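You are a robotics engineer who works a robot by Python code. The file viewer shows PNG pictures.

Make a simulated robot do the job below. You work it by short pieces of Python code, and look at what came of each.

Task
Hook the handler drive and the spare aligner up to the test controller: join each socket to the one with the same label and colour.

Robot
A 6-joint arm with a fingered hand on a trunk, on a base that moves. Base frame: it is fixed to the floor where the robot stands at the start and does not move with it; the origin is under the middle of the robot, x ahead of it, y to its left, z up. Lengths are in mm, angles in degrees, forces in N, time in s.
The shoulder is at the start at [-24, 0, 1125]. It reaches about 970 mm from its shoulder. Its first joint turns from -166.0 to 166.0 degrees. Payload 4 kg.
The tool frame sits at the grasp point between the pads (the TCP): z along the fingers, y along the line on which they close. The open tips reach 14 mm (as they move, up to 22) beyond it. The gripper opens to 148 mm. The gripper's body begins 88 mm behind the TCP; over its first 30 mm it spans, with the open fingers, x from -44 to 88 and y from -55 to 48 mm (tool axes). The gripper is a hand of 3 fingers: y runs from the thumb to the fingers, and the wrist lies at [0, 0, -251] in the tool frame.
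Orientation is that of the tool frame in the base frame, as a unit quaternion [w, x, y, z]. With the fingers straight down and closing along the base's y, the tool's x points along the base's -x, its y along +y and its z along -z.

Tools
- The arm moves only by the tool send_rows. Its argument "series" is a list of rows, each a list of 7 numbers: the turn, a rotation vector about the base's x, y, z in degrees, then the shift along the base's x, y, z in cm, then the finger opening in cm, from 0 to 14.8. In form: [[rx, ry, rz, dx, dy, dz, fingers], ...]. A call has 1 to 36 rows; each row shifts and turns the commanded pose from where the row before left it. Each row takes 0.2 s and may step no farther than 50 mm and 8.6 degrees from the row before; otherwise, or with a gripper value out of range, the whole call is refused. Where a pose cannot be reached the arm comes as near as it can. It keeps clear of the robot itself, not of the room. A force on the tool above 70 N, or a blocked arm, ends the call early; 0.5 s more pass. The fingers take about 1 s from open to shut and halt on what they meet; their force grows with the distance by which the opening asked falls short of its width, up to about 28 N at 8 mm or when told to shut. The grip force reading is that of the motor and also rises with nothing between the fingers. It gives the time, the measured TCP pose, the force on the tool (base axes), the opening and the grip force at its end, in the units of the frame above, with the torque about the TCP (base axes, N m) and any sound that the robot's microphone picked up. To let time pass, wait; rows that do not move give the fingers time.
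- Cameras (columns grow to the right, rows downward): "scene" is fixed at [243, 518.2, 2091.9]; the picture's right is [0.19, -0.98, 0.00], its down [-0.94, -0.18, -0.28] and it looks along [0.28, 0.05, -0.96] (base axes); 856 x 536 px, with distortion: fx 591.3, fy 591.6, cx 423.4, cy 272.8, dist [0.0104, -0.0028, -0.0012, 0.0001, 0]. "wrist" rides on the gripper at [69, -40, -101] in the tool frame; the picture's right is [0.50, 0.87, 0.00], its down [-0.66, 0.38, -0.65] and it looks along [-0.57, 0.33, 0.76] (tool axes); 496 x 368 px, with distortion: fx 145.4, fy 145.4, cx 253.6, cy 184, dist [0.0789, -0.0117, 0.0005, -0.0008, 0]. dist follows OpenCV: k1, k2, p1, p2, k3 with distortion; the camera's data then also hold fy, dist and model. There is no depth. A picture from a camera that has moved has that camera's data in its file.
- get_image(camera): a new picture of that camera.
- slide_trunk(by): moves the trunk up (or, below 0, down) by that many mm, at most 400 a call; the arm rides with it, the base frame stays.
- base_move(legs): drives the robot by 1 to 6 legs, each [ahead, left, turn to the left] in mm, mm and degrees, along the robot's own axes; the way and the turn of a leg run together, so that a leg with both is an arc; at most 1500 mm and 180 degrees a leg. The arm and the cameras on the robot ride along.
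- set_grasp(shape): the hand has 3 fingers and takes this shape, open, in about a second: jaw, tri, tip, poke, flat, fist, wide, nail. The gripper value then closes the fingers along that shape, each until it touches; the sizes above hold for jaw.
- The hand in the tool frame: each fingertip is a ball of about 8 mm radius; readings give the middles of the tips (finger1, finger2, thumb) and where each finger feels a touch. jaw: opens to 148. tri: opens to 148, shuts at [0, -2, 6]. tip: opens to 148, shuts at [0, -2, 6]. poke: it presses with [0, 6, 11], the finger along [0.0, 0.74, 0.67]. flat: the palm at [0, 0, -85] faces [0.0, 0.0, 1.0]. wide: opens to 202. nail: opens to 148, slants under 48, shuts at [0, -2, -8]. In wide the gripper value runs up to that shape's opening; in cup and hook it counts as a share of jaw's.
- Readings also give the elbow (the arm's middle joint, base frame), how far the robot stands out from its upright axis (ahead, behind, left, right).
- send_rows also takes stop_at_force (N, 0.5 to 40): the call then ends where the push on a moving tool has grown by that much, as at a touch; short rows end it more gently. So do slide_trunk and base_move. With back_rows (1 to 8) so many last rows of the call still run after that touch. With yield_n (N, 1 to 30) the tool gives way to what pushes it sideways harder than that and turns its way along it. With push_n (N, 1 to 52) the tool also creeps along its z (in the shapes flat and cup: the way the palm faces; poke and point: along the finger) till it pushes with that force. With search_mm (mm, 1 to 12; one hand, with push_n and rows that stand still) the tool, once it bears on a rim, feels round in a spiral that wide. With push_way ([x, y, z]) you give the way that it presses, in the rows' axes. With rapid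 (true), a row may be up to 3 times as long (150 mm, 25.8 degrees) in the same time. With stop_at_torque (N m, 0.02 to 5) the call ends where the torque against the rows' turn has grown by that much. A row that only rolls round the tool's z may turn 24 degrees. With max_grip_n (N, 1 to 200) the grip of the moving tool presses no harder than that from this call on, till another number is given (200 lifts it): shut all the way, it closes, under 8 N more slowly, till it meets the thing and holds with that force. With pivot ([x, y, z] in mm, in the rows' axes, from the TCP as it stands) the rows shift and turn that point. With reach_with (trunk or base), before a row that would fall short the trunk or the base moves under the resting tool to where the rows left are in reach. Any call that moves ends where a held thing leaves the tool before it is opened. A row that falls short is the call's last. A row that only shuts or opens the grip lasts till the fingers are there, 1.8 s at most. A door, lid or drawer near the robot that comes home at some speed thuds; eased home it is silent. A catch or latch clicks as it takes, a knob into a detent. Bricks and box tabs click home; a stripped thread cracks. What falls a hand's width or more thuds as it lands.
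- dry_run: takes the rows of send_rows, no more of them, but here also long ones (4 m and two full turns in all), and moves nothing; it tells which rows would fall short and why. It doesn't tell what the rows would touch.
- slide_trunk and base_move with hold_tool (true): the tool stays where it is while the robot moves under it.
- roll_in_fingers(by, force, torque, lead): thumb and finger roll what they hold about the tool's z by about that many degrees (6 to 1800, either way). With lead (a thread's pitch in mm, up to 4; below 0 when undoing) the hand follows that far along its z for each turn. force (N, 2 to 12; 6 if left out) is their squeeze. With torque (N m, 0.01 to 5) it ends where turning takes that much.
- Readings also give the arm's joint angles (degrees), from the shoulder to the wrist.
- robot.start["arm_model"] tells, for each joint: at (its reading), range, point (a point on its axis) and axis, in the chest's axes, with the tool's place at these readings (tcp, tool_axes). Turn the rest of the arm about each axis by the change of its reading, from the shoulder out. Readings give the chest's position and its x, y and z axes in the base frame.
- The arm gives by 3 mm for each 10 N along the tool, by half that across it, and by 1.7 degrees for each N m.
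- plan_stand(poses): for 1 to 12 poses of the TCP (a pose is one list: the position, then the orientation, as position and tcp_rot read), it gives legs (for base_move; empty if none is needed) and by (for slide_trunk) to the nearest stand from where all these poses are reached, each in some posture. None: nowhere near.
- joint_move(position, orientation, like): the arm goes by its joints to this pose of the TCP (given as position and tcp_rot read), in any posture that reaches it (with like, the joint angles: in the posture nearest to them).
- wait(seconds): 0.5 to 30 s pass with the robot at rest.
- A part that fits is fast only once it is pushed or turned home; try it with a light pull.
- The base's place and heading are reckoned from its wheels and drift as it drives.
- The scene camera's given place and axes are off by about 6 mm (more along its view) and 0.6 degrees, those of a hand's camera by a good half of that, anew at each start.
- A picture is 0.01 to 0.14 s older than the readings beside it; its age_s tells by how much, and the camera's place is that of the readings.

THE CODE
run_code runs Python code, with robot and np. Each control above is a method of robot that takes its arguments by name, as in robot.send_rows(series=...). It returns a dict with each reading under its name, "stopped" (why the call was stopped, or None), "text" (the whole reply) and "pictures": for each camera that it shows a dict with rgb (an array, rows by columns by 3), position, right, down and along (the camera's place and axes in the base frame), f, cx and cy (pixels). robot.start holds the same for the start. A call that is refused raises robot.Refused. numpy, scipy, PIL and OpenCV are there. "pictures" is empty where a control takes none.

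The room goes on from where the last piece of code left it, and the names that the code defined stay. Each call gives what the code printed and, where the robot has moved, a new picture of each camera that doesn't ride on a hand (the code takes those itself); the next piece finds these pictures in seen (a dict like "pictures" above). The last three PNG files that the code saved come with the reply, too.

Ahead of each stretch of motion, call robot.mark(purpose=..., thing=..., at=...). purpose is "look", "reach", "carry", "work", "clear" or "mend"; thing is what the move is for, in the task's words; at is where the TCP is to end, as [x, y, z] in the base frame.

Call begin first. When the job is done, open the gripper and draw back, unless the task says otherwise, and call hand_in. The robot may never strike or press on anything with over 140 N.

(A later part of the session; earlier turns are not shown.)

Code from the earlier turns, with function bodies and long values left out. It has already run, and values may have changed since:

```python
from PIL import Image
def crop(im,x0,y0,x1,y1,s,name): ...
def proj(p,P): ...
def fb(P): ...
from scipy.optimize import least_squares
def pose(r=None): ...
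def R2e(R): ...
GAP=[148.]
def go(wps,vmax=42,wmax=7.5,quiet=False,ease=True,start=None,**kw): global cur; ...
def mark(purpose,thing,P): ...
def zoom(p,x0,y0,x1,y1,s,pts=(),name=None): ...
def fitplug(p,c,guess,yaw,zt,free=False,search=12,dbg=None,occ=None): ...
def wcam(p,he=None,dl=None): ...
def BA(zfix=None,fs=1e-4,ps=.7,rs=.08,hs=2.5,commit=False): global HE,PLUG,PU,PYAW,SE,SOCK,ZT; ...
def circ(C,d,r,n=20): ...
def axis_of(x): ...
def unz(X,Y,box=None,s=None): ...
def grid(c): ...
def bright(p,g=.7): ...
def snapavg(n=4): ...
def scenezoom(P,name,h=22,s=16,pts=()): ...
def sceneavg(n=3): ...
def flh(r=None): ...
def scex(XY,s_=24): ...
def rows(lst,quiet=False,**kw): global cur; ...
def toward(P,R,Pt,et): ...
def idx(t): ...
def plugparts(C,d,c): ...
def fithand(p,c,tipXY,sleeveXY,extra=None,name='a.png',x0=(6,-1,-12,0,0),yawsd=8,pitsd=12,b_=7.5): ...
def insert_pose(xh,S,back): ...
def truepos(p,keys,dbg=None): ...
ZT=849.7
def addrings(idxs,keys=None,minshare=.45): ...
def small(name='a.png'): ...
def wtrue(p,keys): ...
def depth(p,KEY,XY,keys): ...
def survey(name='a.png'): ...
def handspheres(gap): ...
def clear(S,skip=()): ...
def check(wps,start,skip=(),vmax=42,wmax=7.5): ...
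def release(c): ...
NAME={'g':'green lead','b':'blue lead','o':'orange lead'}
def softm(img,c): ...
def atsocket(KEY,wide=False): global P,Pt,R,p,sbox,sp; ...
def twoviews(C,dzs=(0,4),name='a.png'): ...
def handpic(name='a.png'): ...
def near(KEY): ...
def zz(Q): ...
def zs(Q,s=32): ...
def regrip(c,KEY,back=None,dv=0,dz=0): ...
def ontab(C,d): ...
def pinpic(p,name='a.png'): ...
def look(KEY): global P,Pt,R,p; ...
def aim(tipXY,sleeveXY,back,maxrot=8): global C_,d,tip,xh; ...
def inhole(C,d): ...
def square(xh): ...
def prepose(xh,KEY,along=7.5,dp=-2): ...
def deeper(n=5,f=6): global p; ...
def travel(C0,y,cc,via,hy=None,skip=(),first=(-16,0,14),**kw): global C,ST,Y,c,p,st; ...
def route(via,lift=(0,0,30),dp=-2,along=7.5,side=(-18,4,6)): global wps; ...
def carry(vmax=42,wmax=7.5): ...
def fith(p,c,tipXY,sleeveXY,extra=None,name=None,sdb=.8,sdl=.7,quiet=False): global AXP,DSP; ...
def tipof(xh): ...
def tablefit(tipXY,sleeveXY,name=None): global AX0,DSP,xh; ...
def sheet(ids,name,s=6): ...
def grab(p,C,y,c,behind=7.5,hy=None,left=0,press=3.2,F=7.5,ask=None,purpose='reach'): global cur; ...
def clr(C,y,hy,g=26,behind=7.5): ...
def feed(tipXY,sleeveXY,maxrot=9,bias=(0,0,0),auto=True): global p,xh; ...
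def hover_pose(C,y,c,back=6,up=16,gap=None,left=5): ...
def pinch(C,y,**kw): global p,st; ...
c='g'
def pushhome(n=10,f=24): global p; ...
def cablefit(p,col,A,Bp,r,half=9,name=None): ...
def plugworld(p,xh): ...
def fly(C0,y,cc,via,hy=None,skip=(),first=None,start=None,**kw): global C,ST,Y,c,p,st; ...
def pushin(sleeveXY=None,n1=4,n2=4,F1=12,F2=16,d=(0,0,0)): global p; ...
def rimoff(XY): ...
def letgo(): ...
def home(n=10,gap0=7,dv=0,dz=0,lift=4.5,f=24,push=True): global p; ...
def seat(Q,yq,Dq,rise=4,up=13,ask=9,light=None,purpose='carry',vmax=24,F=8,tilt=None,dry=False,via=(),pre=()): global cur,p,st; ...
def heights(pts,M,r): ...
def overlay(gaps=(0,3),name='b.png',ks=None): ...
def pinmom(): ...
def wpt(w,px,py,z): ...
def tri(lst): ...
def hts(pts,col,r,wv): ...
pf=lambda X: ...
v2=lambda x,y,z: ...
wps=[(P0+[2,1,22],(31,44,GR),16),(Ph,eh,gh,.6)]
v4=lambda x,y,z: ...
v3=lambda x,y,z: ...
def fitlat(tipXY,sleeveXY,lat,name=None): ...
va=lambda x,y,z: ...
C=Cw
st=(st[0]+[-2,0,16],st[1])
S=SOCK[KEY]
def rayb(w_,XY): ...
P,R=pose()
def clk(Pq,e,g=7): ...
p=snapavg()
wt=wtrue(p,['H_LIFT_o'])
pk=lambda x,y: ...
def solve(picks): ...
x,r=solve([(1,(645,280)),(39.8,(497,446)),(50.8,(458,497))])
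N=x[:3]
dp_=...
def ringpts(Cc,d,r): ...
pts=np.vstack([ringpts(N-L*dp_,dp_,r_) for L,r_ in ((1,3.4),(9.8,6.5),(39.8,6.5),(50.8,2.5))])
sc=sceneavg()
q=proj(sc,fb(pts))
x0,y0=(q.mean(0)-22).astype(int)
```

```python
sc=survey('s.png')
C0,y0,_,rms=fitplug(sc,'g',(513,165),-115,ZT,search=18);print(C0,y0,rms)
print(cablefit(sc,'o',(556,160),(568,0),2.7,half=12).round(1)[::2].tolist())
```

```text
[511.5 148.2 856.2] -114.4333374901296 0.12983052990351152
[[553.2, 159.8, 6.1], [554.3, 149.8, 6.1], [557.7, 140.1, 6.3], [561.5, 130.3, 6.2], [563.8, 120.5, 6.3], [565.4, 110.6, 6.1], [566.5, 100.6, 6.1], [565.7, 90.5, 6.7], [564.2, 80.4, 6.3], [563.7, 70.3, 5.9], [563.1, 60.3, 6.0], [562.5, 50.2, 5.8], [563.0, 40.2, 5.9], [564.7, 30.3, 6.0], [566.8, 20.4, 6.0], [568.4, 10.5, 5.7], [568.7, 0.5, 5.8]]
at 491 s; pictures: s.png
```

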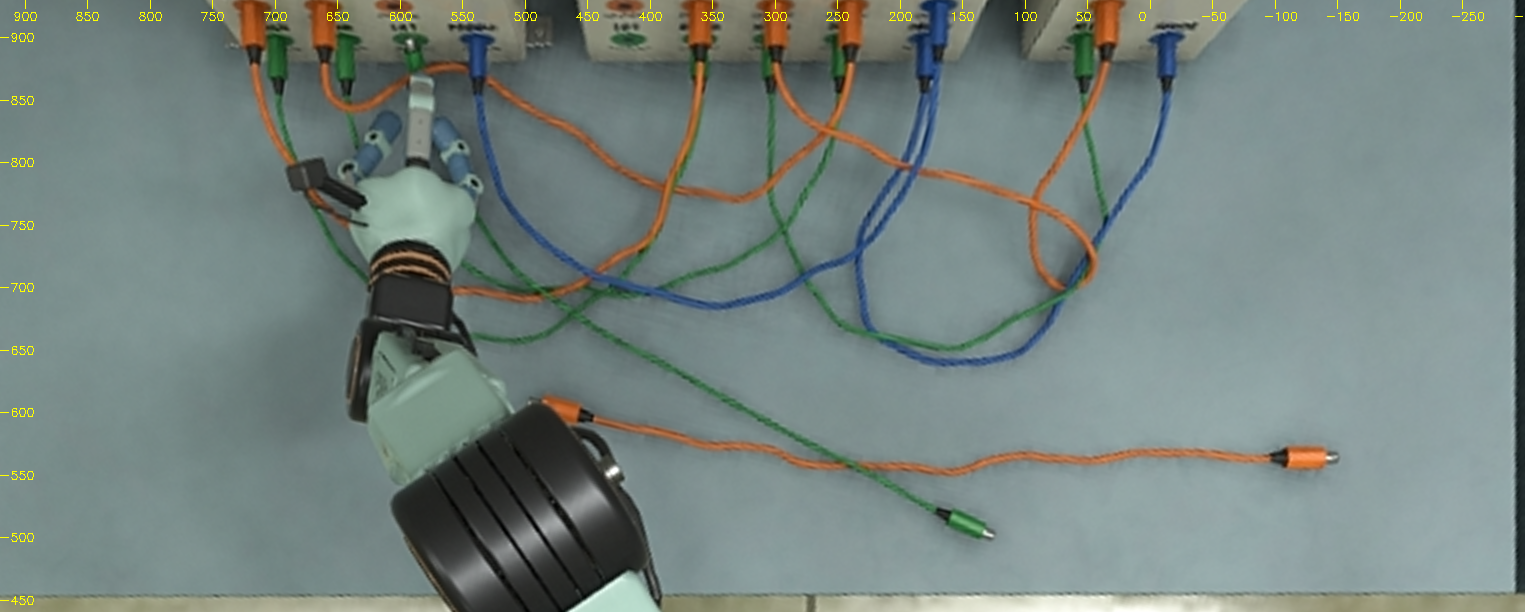

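```python
GT=44;GAP[0]=26
fly(C0,y0,'g',[(745,545,965,-14,54),(600,330,975,-68,50)],hy=-112,first=(-30,0,14),gap=26,skip=())
print(pose()[0],R2e(pose()[1]))
```

```text
20 rows; joint step,err,min q5,q 14.0 0.0 42.0 [ -6.  30. 130. 123. -51.  53.] {'panel': 41, 'table': 14, 'plugs': 19}
t 495.2 P [518.7 157.6 886.9] F [ 0.3 -0.3 -0.4] T [0.0, 0.0, 0.02] gap 25.5 gf 0.1 stop None 
  tips [[17.9, 10.6, 5.3], [-17.7, 11.4, 6.1], [-0.1, -20.9, 5.5]] q [-6.1, 30.4, 0.0, 129.9, 123.4, -50.5, 52.2] {"joints allow a turn about the tool's z of": [120.0, -220.0]}
plug [511.3 149.4 856.2] -117.0 [] 0.066
[518.7 157.6 886.9] [-112.1   43.8    4.3]
at 495 s; pictures: scene, b.png, w.png
```

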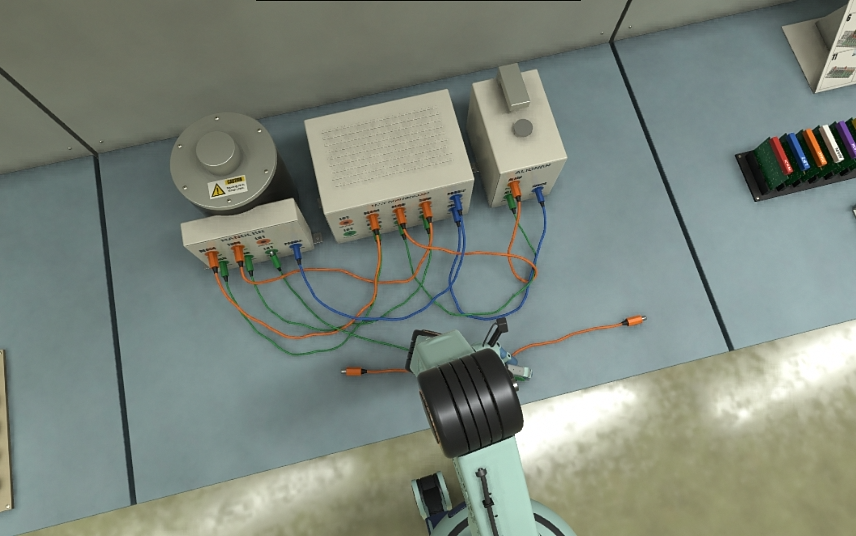

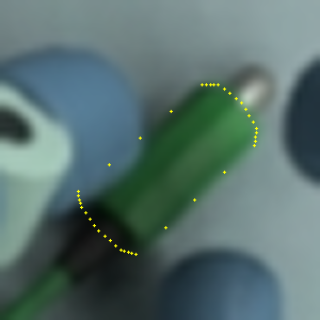

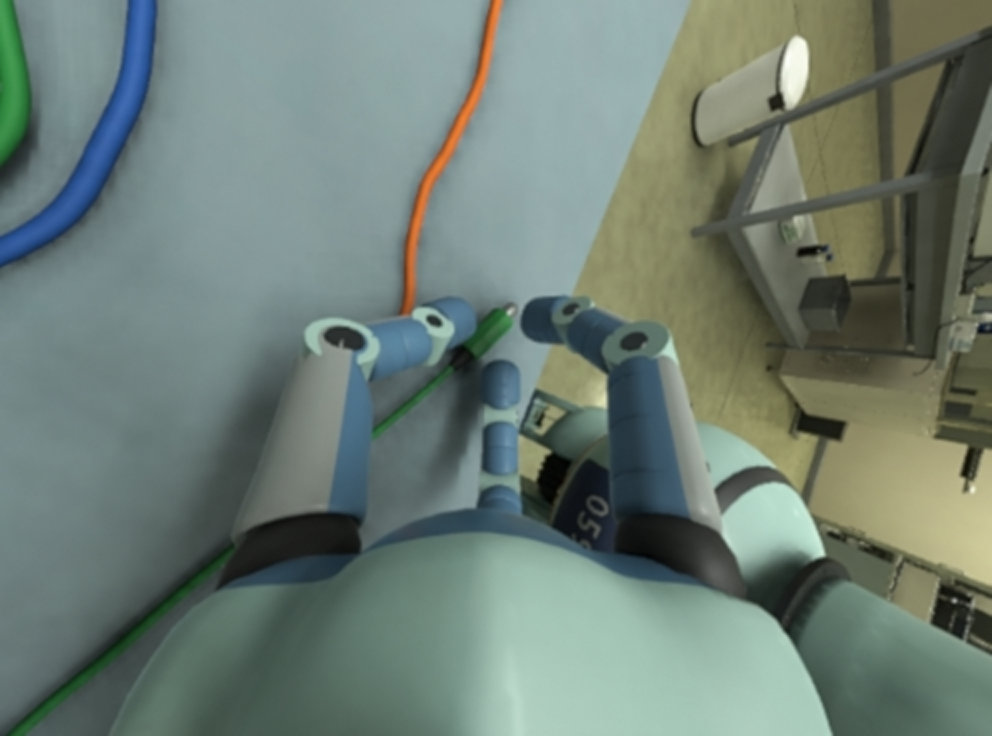

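```python
KEY='C_LIFT_g';GAP[0]=23;w7=wcam(p)
print(cablefit(w7,'o',(560,135),(564,30),2.7,half=12).round(1)[::2].tolist())
pinch((C+C0)/2,-116,hy=-114,ask=15,press=3.0,F=8,behind=6.3)
```

```text
[[560.1, 135.0, 5.4], [562.7, 125.1, 5.5], [564.4, 115.2, 5.3], [565.7, 105.2, 5.1], [565.4, 95.2, 5.3], [563.9, 85.1, 5.3], [563.3, 75.1, 5.2], [562.8, 65.1, 5.3], [562.0, 55.0, 5.2], [562.1, 45.0, 5.2], [563.8, 35.1, 5.7]]
t 497.1 P [515.8 154.2 867. ] F [ 1.  -0.7  7.6] T [-0.04, -0.07, 0.01] gap 17.6 gf 8.2 stop None 
  tips [[8.9, 5.3, 3.2], [-11.5, 9.0, 5.2], [0.0, -14.5, 5.2]] q [-5.6, 34.1, 0.0, 128.6, 122.7, -49.9, 55.2] {'touch': [[4.8, 6.2, 11.0], [-8.4, 4.3, 4.1], [-2.8, -11.2, 8.9]], "joints allow a turn about the tool's z of": [110.0, -220.0]}
tips flh [array([ 8.8, -0.1,  6.3]), array([  0.9, -13.5,  -7.5]), array([-0.2, 12.6, -8.9])] touch [array([13.2, -3. , -0.8]), array([ 0.2, -7.9, -6.6]), array([  2.3,   8.3, -11.8])]
at 497 s; pictures: scene, a.png
```

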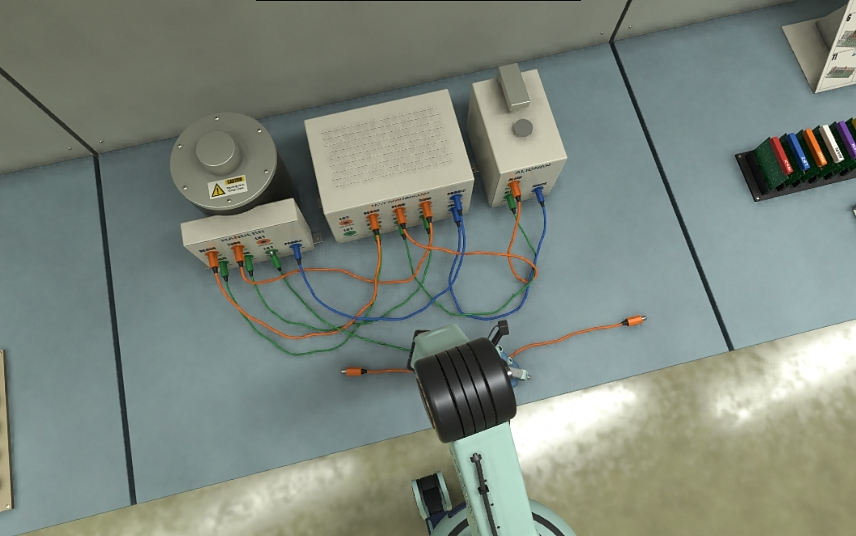

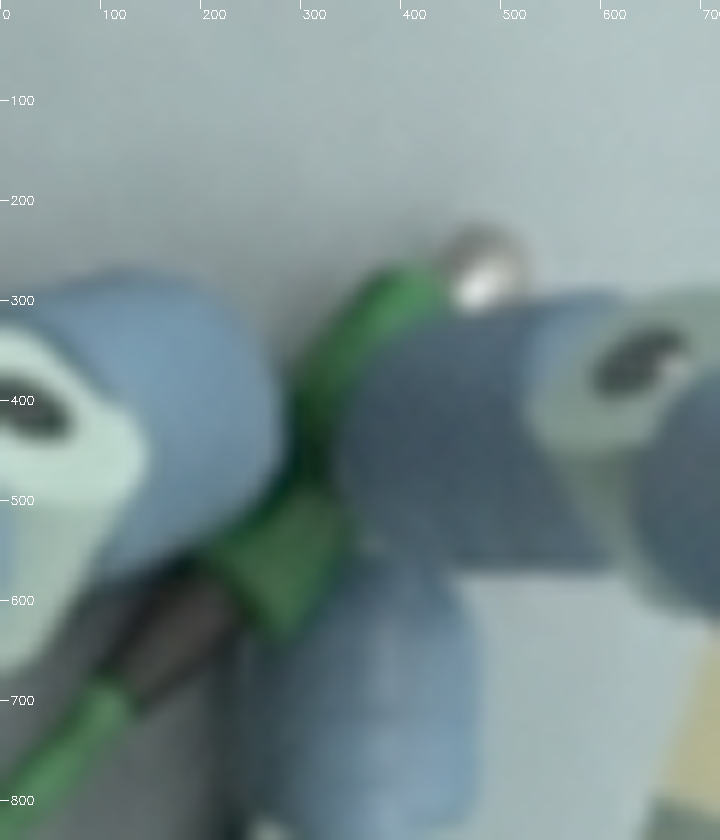

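```python
tablefit((503,245),(118,692),'b.png')
seat((563.8,79),-106,5.5,up=15,tilt=49,vmax=17)
```

```text
centre [ 8.8 -0.6 -9.4] yaw,pitch [1.8 8.8] dSP 1.9 nose [32.9  0.2 -5.7] axis at pinch [ -0.8 -10.7] from rear 6.5 res [-0.5  0.3  0.3 -0.4 -0.2 -0.1  0.2  0.6  1.6  0.4  0.3]
[564.2  80.7 867.6] [-107.8   49.     4.5] 11 (np.float64(2.0), np.float64(0.0), np.float64(50.0), array([  2.,  37., 122., 112., -53.,  50.])) {'panel': 216, 'table': 2, 'plugs': 172}
t 499.7 P [567.5  80.2 869.6] F [2.2 0.2 3.2] T [-0.03, -0.01, 0.02] gap 15.5 gf 0.0 stop None 
  tips [[10.6, 6.0, 3.7], [-12.6, 7.4, 5.6], [-0.4, -16.6, 6.8]] q [2.5, 38.1, 0.0, 121.0, 112.3, -53.1, 49.3] {'touch': [[10.3, 2.5, 13.1], [-10.0, 2.7, 4.6], [-2.5, -9.9, 6.7]], "joints allow a turn about the tool's z of": [120.0, -220.0]}
tips flh [array([10.3,  0.1,  7.5]), array([  0.1, -12.7,  -9.1]), array([  0.2,  14.2, -11. ])] touch [array([16.6,  3. ,  0.2]), array([-0.7, -7.3, -8.6]), array([ 1.1,  7.3, -9.7])]
at 500 s; pictures: scene, b.png, a.png
```

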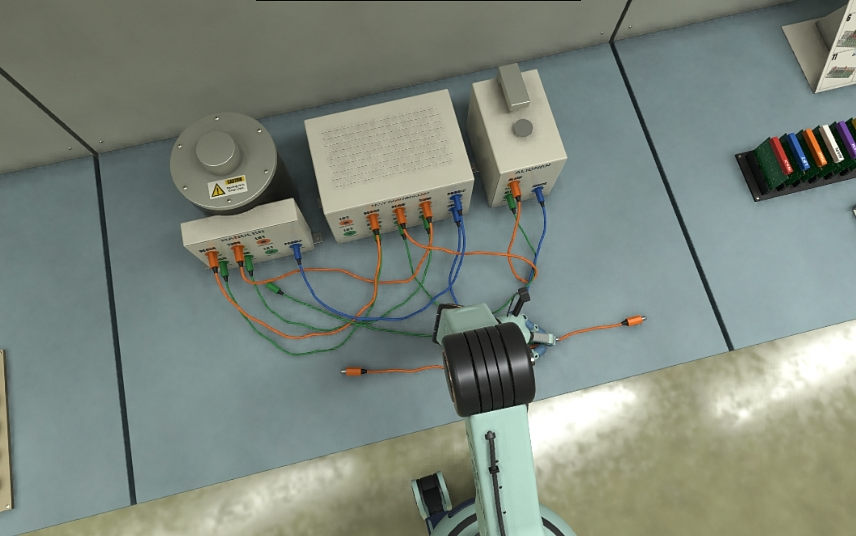

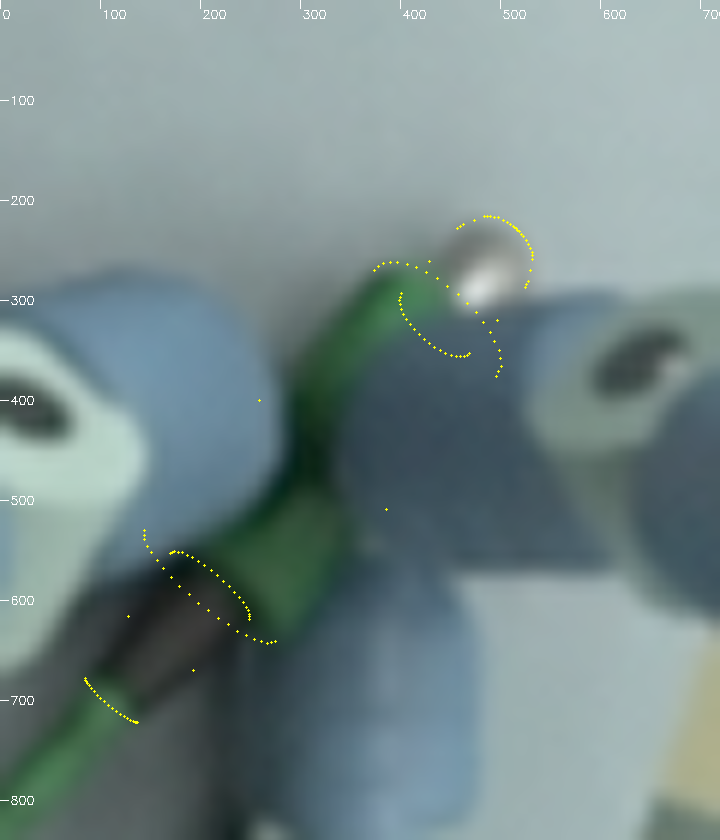

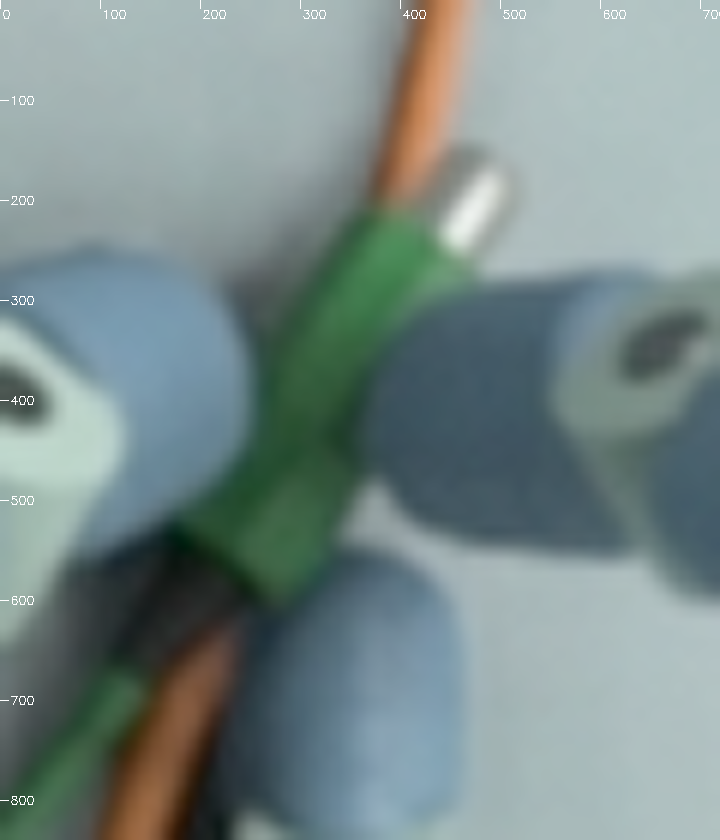

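```python
fitlat((487,170),(130,668),.7)
AX0=np.array([.7,-8.5]);xh=fith(p,c,(487,170),(130,668),sdb=.8,sdl=2,name='b.png');DSP=0
```

```text
-8 axis at pinch [ 2.  -8.8] from rear 5.6 yaw,pitch [7.4 7.7] dSP 0.8 centre height 11.6 world pitch 4.7
-10 axis at pinch [  1.3 -10.4] from rear 5.0 yaw,pitch [8.  8.9] dSP 0.9 centre height 10.3 world pitch 5.9
-12 axis at pinch [  0.6 -11.9] from rear 4.5 yaw,pitch [ 8.5 10.1] dSP 1.1 centre height 9.0 world pitch 7.2
centre [ 9.9  3.3 -7.9] yaw,pitch [7.4 8. ] dSP 0.8 nose [34.6  6.5 -4.4] axis at pinch [ 2.  -9.3] from rear 5.4 res [ 0.2  0.2  0.5  0.3  1.7 -1.   0.7  0.6  0.4]
at 500 s; pictures: b.png
```

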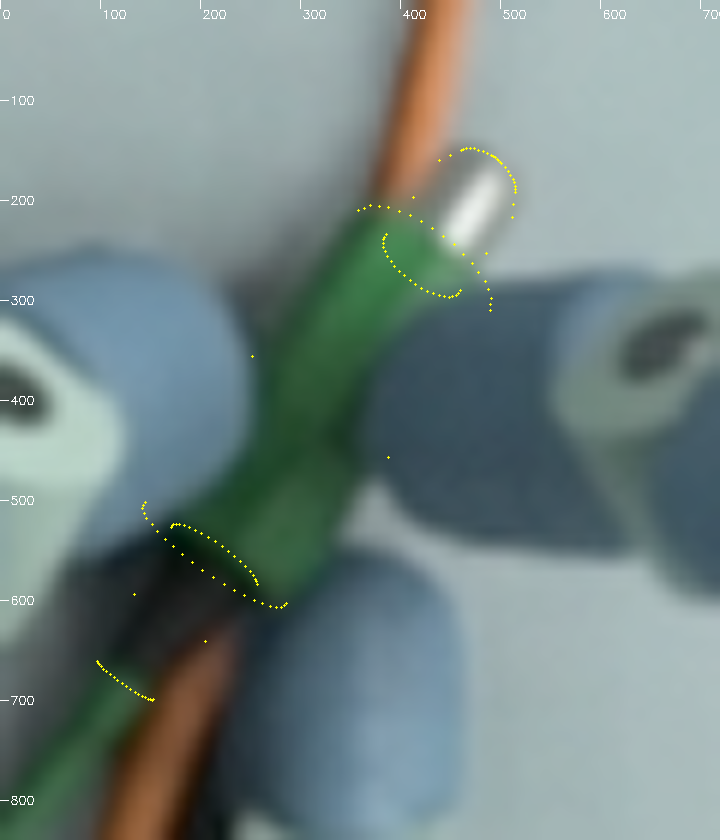

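```python
Cw,dw=plugworld(p,xh);f_=np.r_[dw[:2]/np.linalg.norm(dw[:2]),0];l_=np.array([-f_[1],f_[0],0])
mark('reach',NAME[c],st[0]+f_*4)
rows([([0,0,1],21.5),(f_*4.4+l_*1.2,21.5),([0,0,-2.2],21.5),([0,0,0],9.5),([0,0,0],9.5)],max_grip_n=8);st=(st[0]+f_*4.4+l_*1.2+[0,0,-1.2],st[1]);p=handpic()
```

```text
t 501.9 P [566.8  77.4 867.8] F [0.2 1.7 5.4] T [-0.08, 0.02, -0.03] gap 14.6 gf 7.6 stop None 
  tips [[12.5, 7.1, 4.4], [-10.8, 8.7, 4.8], [0.2, -13.7, 4.9]] q [2.9, 38.3, 0.0, 120.8, 111.9, -53.0, 49.4] {'mean force': [0.37, 1.0, 4.81], 'touch': [[9.7, 5.2, 13.2], [-9.1, 3.1, 5.2], [-2.4, -10.0, 6.5]], "joints allow a turn about the tool's z of": [120.0, -220.0]}
tips flh [array([12.2,  0.1,  8.8]), array([  0.8, -12.9,  -6.9]), array([-0.1, 12. , -8.3])] touch [array([17.2,  0.3,  0.8]), array([ 0.3, -7.2, -8.2]), array([ 0.9,  7.5, -9.6])]
at 502 s; pictures: scene, a.png
```

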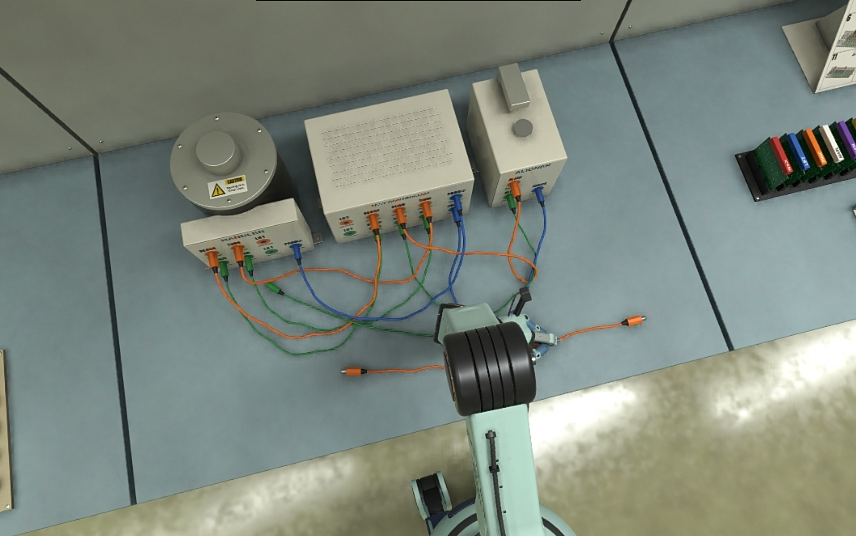

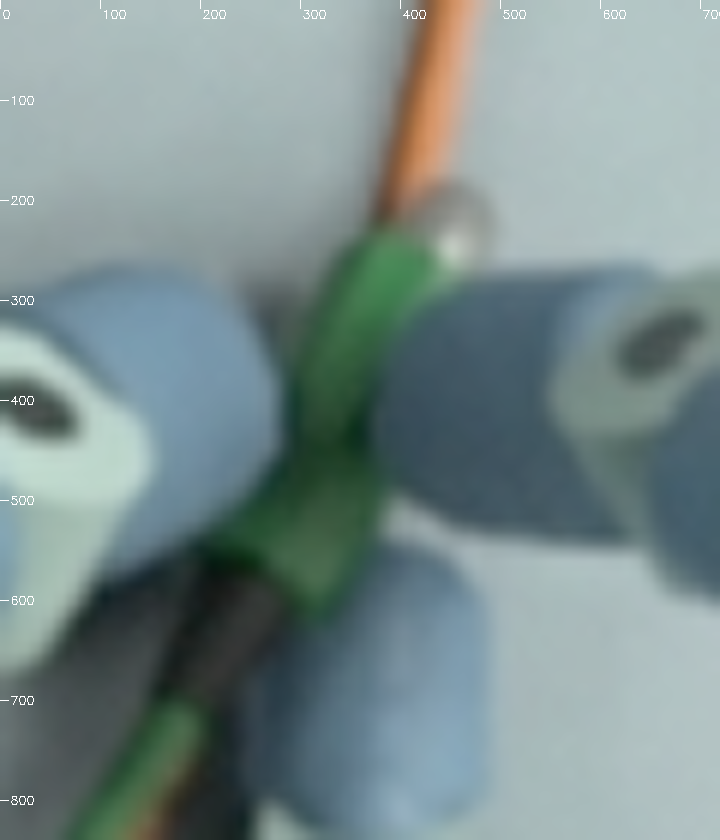

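```python
fitlat((468,204),(182,703),-.4)
AX0=np.array([-.4,-7]);xh=fith(p,c,(468,204),(182,703),sdb=.8,sdl=2);DSP=0
xs=xh.copy();xh=np.array([xs[0]-.3,0.3,-9.5,3,-7.]);GAP[0]=9.5
j,cl=route([(668,112,958,-52,52),(728,255,1000,2,54),(742,398,982,6,56),(790,424,942,0,58)],lift=(3,0,30),dp=0,side=(-16,3,9),along=9)
```

```text
-8 axis at pinch [-0.6 -7.8] from rear 5.6 yaw,pitch [ 7.6 -0.5] dSP 0.4 centre height 9.9 world pitch -3.4
-10 axis at pinch [-1.4 -9.3] from rear 5.0 yaw,pitch [8.1 0.6] dSP 0.4 centre height 8.5 world pitch -2.3
-12 axis at pinch [ -2.1 -10.8] from rear 4.4 yaw,pitch [8.5 1.7] dSP 0.5 centre height 7.2 world pitch -1.1
centre [ 9.4  0.9 -7.3] yaw,pitch [ 7.3 -1. ] dSP 0.3 nose [33.9  4.1 -7.7] axis at pinch [-0.2 -7.1] from rear 5.9 res [ 0.   0.1  0.1 -0.   0.2 -0.1  0.7 -0.1  0.2]
[840.5 420.2 912.7] [-3. 60.  0.]
27 rows; joint step,err,min q5,q 12.0 0.0 35.0 [-19.  40. 114.  30. -44.  47.] {'panel': 23, 'table': 9, 'plugs': 19}
at 502 s; pictures: none, as the robot has not moved
```

```python
mark('carry',NAME[c],SOCK[KEY]+[-43,0,9])
rows([([0,0,5],9.5),([.5,0,7],9.5),([.5,0,4],9.5)],max_grip_n=8);st=(st[0]+[1,0,16],st[1]);p=handpic()
```

```text
t 503.2 P [567.4  76.8 883.6] F [ 0.  0. -1.] T [0.0, -0.01, 0.01] gap 11.9 gf 5.7 stop None 
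  tips [[7.0, 4.7, 4.3], [-8.6, 8.5, 4.9], [-0.7, -13.0, 4.8]] q [3.1, 36.0, 0.0, 121.5, 113.0, -53.5, 47.4] {'touch': [[1.9, 2.3, 6.7], [-6.3, 3.7, 5.5], [-2.1, -8.9, 5.7]], "joints allow a turn about the tool's z of": [120.0, -220.0]}
tips flh [array([ 8.5, -0.6,  4.1]), array([  2. , -11.7,  -5.5]), array([-0.4, 10.9, -8.6])] touch [array([ 7. , -1. , -1.8]), array([ 2.2, -6.4, -6.2]), array([ 0.8,  6.7, -8.4])]
at 503 s; pictures: scene, a.png
```

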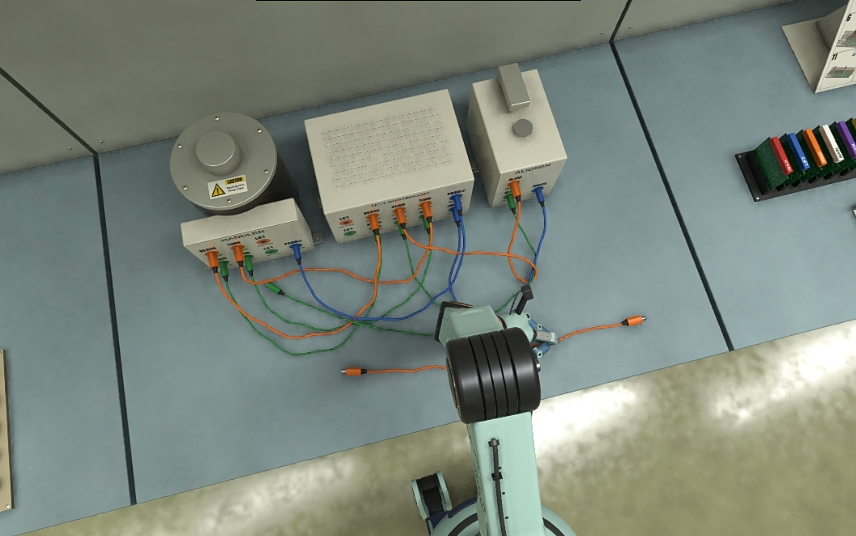

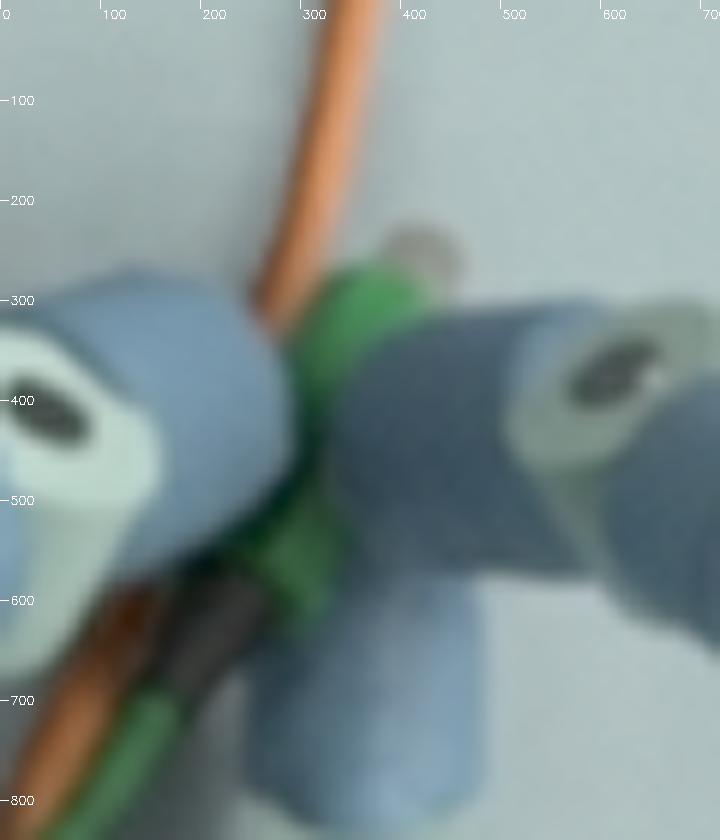

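```python
fitlat((437,248),(168,697),-.4)
AX0=np.array([-.4,-8.3]);xh=fith(p,c,(437,248),(168,697),sdb=.8,sdl=2,name='b.png');DSP=0
```

```text
-8 axis at pinch [-0.1 -8.2] from rear 6.8 yaw,pitch [ 1.8 -7.5] dSP -0.1 centre height 23.6 world pitch -11.0
-10 axis at pinch [-0.8 -9.7] from rear 6.1 yaw,pitch [ 2.2 -6.5] dSP -0.1 centre height 22.1 world pitch -10.0
-12 axis at pinch [ -1.5 -11.2] from rear 5.4 yaw,pitch [ 2.7 -5.6] dSP -0.1 centre height 20.6 world pitch -9.0
centre [ 8.6  0.1 -9.5] yaw,pitch [ 1.8 -7.3] dSP -0.1 nose [ 32.7   0.9 -12.6] axis at pinch [-0.2 -8.5] from rear 6.7 res [ 0.1  0.   0.1  0.1  0.3 -0.2  0.2 -0.5 -0.1]
at 503 s; pictures: b.png
```

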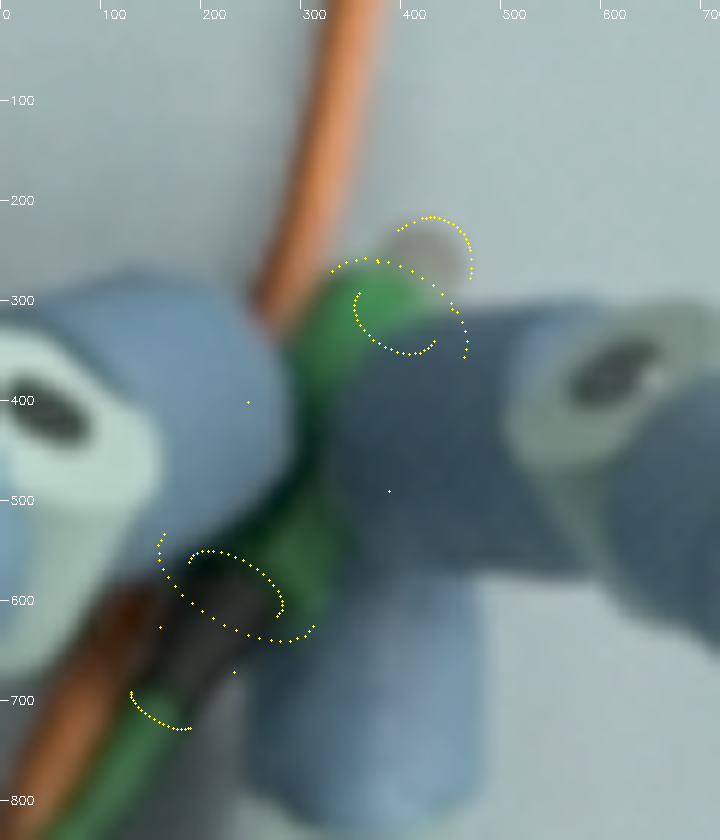

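```python
GAP[0]=9.5
j,cl=route([(668,112,958,-52,52),(728,255,1000,2,54),(742,398,982,6,56),(790,424,942,0,58)],lift=(8,1,22),dp=0,side=(-16,3,9),along=9)
go(wps,36,7.0,start=st,max_grip_n=8);flh();look(KEY)
```

```text
[840.9 420.1 912.7] [-1.8 60.3  0. ]
27 rows; joint step,err,min q5,q 12.0 0.0 35.0 [-19.  40. 115.  28. -45.  48.] {'panel': 22, 'table': 24, 'plugs': 19}
t 509.3 P [842.9 418.8 914.5] F [ 0.2 -0.8  0.2] T [0.0, -0.01, -0.01] gap 11.2 gf 5.4 stop None 
  tips [[5.5, 3.9, 3.7], [-8.6, 8.5, 4.9], [-0.5, -13.5, 5.6]] q [-18.2, 39.9, 0.0, 114.4, 27.0, -44.5, 48.2] {'touch': [[0.9, 1.0, 5.6], [-7.1, 3.9, 5.0], [-2.1, -9.9, 5.3]], "joints allow a turn about the tool's z of": [120.0, -220.0]}
tips flh [array([ 7. , -0.6,  3.1]), array([  2. , -11.7,  -5.5]), array([ 0.1, 11.4, -9.1])] touch [array([ 5.2, -0.4, -2.3]), array([ 1.5, -6.9, -6.4]), array([ 0.2,  7.5, -8.6])]
true [842.6 417.4 913.4] [ 0.5 -0.6 -0.1] ['C_LIFT_g', 'C_LIFT_o'] [ 0.2 -0.1 -0.1  0.1]
at 509 s; pictures: scene, a.png
```

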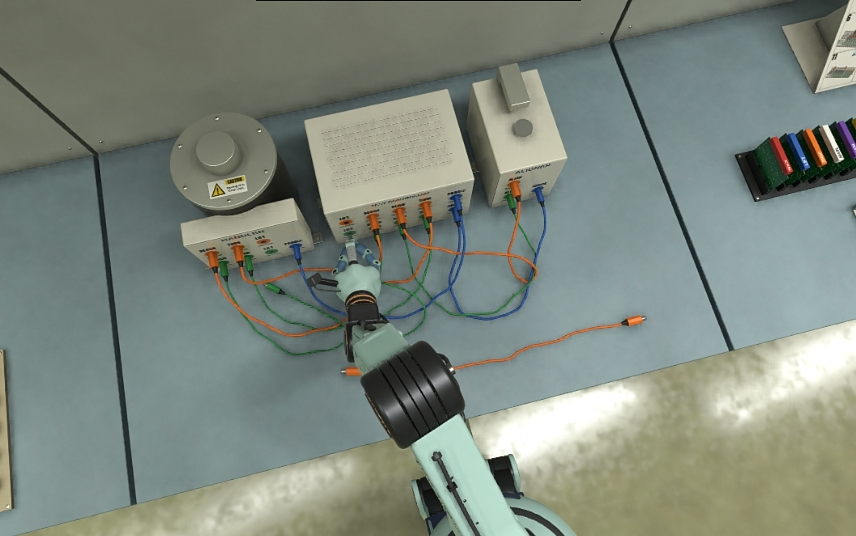

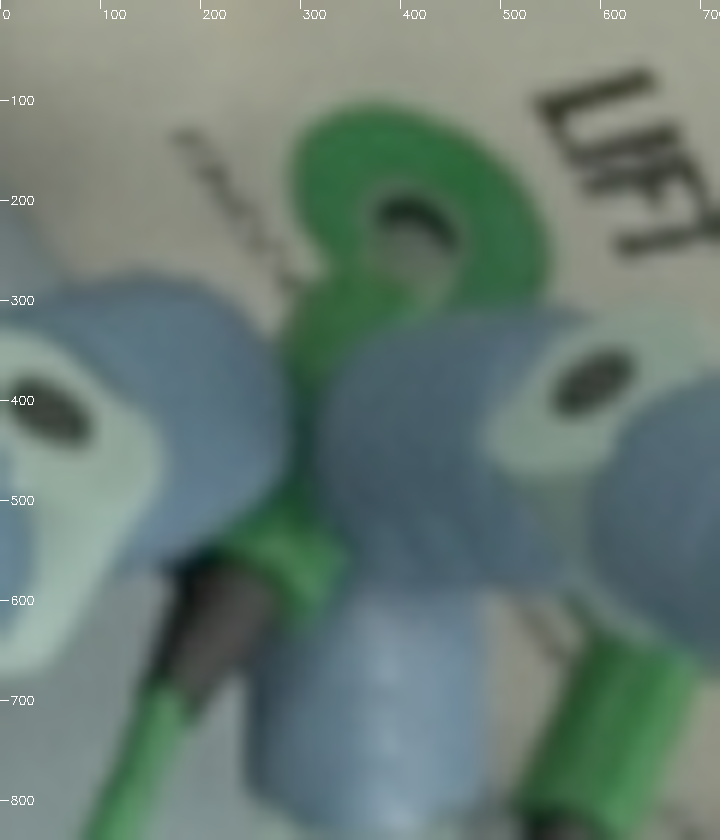

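```python
AX0=np.array([-.2,-8.6]);feed((423,247),(173,695),bias=(0,0,1.0))
```

```text
centre [  8.7   0.3 -10.1] yaw,pitch [ 2.1 -9.6] dSP -0.0 nose [ 32.7   1.1 -14.2] axis at pinch [-0.  -8.7] from rear 6.6 res [ 0.1  0.   0.   0.   0.2 -0.2  0.2 -0.7 -0. ]
tip-S [-4.1  1.5  3.7] dir [1.0, 0.01, -0.04] move [ 2.2 -0.3 -1.9] [ 0. -0. -0.]
t 510.7 P [849.5 419.6 911.6] F [-2.6 -0.6 -0.3] T [0.02, -0.05, -0.03] gap 8.9 gf 0.8 stop None 
  tips [[8.3, 4.6, 3.6], [-11.0, 9.2, 6.1], [-0.5, -13.5, 5.6]] q [-18.0, 40.7, 0.0, 113.1, 27.1, -44.0, 47.9] {'touch': [None, [-7.3, 4.5, 6.3], [-2.4, -7.9, 6.8]], "joints allow a turn about the tool's z of": [120.0, -220.0]}
tips flh [array([8.6, 0.2, 5.4]), array([  1.9, -13.5,  -7.6]), array([ 0.1, 11.4, -9.1])] touch [None, array([ 2.6, -7.5, -7. ]), array([ 1.8,  5.6, -8.9])]
at 511 s; pictures: scene, a.png
```

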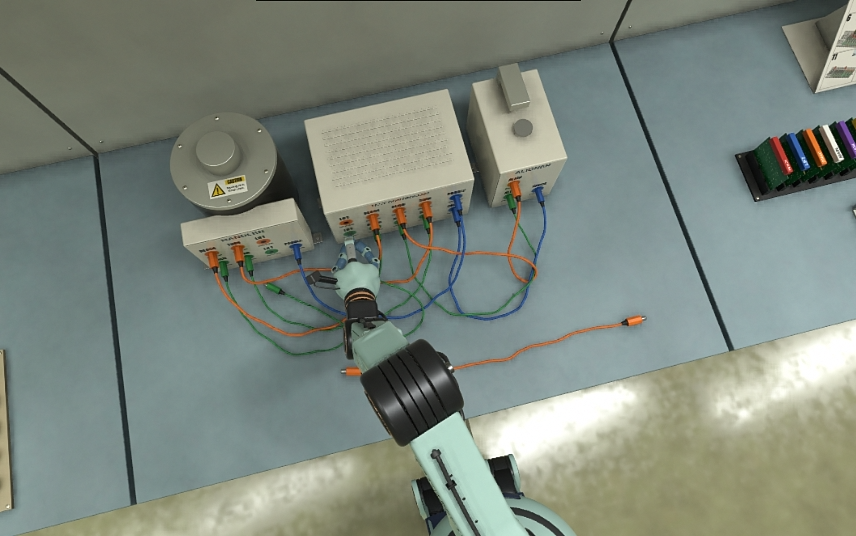

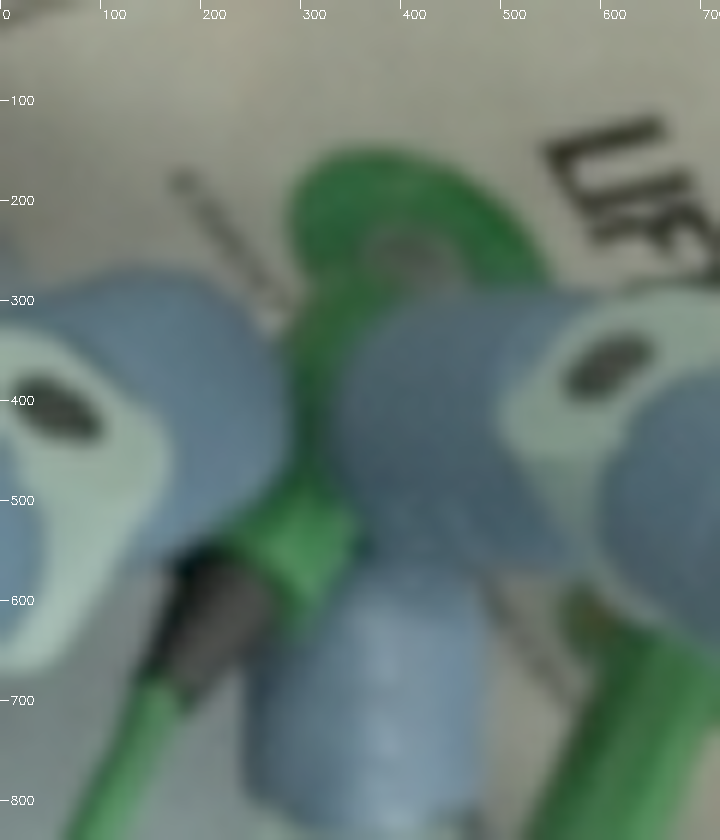

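```python
print(depth(p,KEY,(168,688),[KEY,'C_LIFT_o']),truepos(p,[KEY,'C_LIFT_o']),SOCK[KEY]);overlay(gaps=(8,11),ks=[KEY,'C_LIFT_o'])
```

```text
(np.float64(7.1), array([ 0.1, -0.1])) (array([848.8, 418.1, 910.4]), array([-0.1, -1. , -0. ]), ['C_LIFT_g', 'C_LIFT_o'], array([ 0.2,  0.2, -0.1, -0. ])) [883.2 415.8 898.6]
at 511 s; pictures: b.png
```

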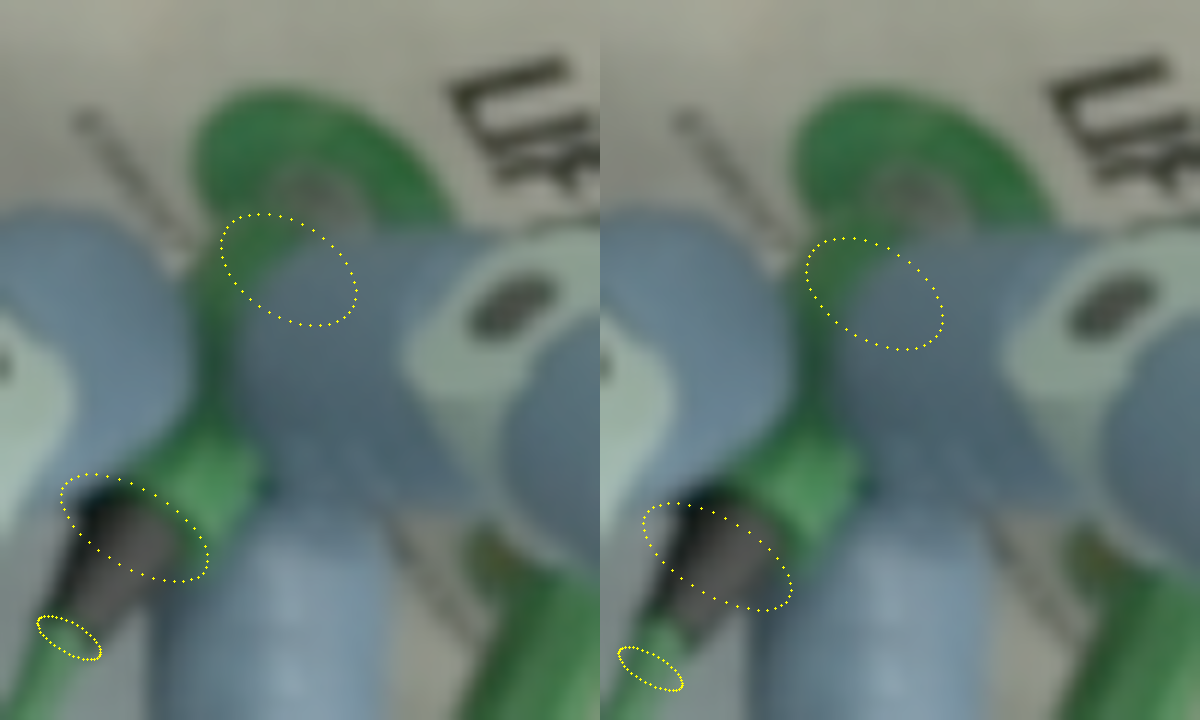

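```python
mark('work',NAME[c],SOCK[KEY]+[-22,0,8]);GAP[0]=7
pushin(None,n1=4,n2=0,F1=11,d=(0,0,-2.2))
```

```text
t 511.8 P [856.  419.  908.9] F [-4.2 -0.9  0.7] T [0.02, 0.05, -0.02] gap 7.3 gf 2.8 stop None 
  tips [[6.3, 3.7, 4.1], [-10.9, 6.8, 6.2], [0.3, -11.5, 6.2]] q [-17.7, 41.5, 0.0, 111.7, 27.0, -43.4, 47.7] {'touch': [[0.4, 1.2, 7.6], [-9.2, 3.5, 6.2], [-2.4, -7.3, 5.5]], "joints allow a turn about the tool's z of": [120.0, -220.0]}
tips flh [array([ 7.7, -0.1,  3.4]), array([  1.3, -11.3,  -8.6]), array([ 1.6, 10.1, -8.1])] touch [array([ 6.6, -0.8, -3.8]), array([ 1.2, -7.6, -8.7]), array([ 0.9,  5.1, -7.9])]
NO SNAP C_LIFT_g 16
at 512 s; pictures: scene, b.png
```

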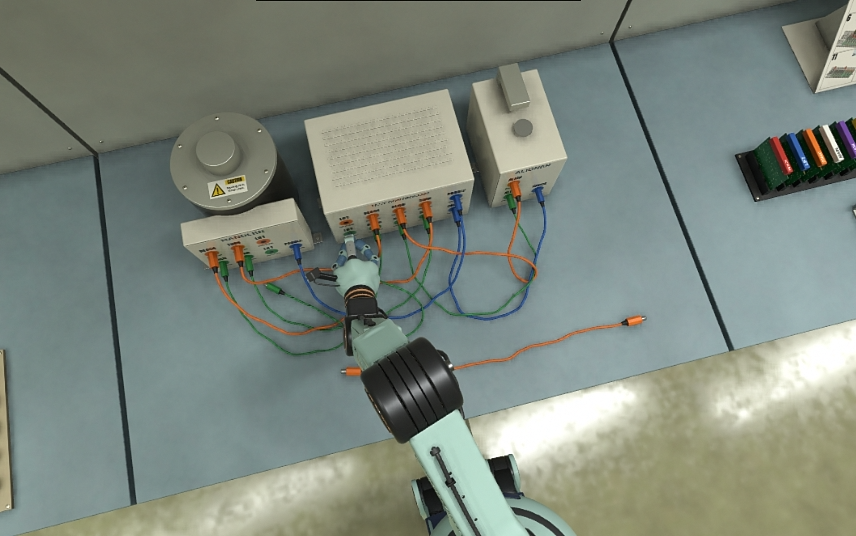

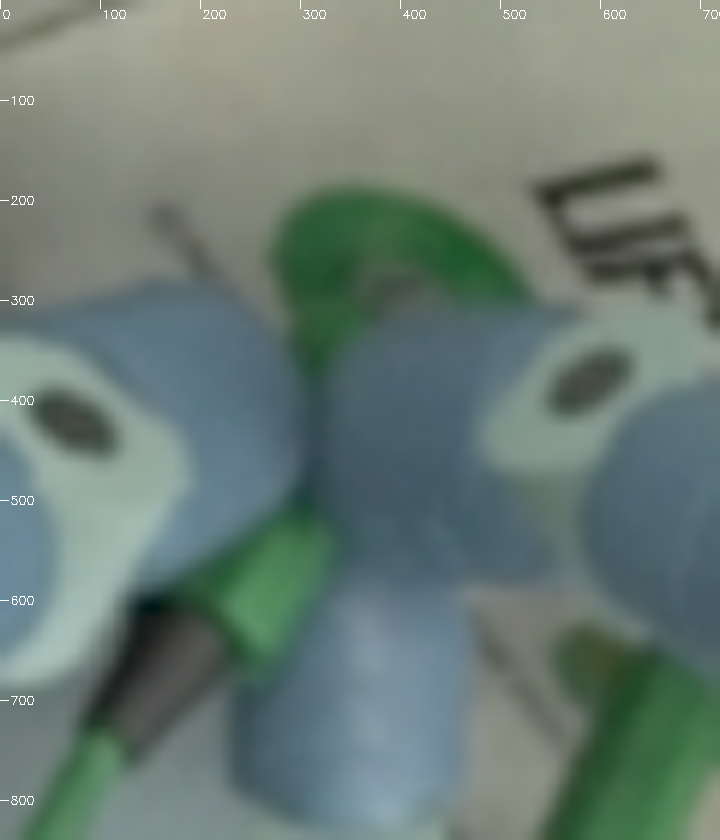

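```python
print(depth(p,KEY,(108,738),[KEY,'C_LIFT_o']),truepos(p,[KEY,'C_LIFT_o']));overlay(gaps=(5,8),ks=[KEY,'C_LIFT_o'])
```

```text
(np.float64(7.8), array([ 2.4, -1.6])) (array([855.1, 417.5, 908. ]), array([-0.3, -0.6, -0.1]), ['C_LIFT_g', 'C_LIFT_o'], array([ 0. , -0.1, -0. ,  0.1]))
at 512 s; pictures: b.png
```

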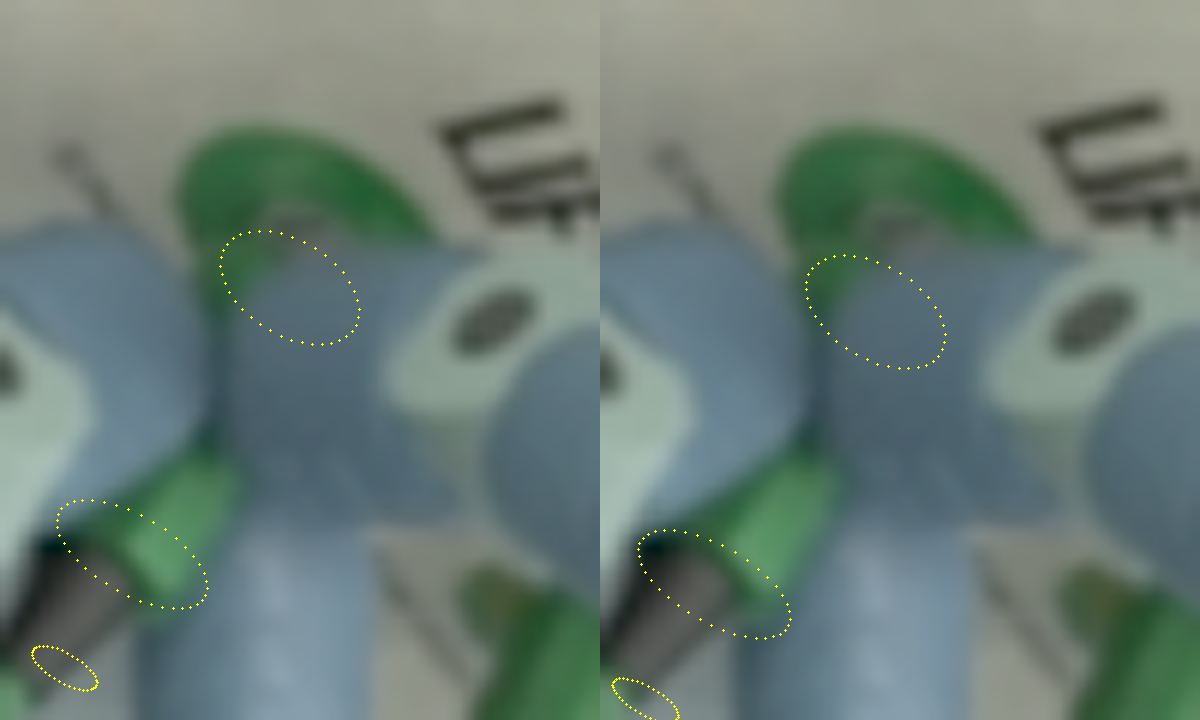

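```python
home(gap0=7.3,lift=3.2,push=False);print(np.round(pinmom()*1000))
```

```text
regrip [-18.6  -2.   -8.7] [-0.1 -0.4  1.9] [-0.3 -0.6 -0.1]
t 515.6 P [836.1 417.6 903. ] F [-2.9  0.2  1.5] T [0.03, -0.1, -0.03] gap 1.3 gf 12.2 stop None 
  tips [[7.9, 4.7, 4.4], [-11.1, 7.4, 6.9], [-0.4, -7.4, 6.1]] q [-17.4, 41.1, 0.0, 115.7, 22.8, -46.9, 50.5] {'touch': [[6.5, 5.3, 12.6], [-8.4, 2.9, 6.2], [-1.5, -3.4, 7.6]], "joints allow a turn about the tool's z of": [120.0, -220.0]}
tips flh [array([ 9. , -0.1,  4.7]), array([  2. , -12. ,  -8.9]), array([ 2.4,  6.2, -6.9])] touch [array([15. , -1.3, -1. ]), array([ 1.4, -6.7, -8.4]), array([ 4.3,  2.2, -7. ])]
[ 31. -37. -37.]
at 516 s; pictures: scene, b.png
```

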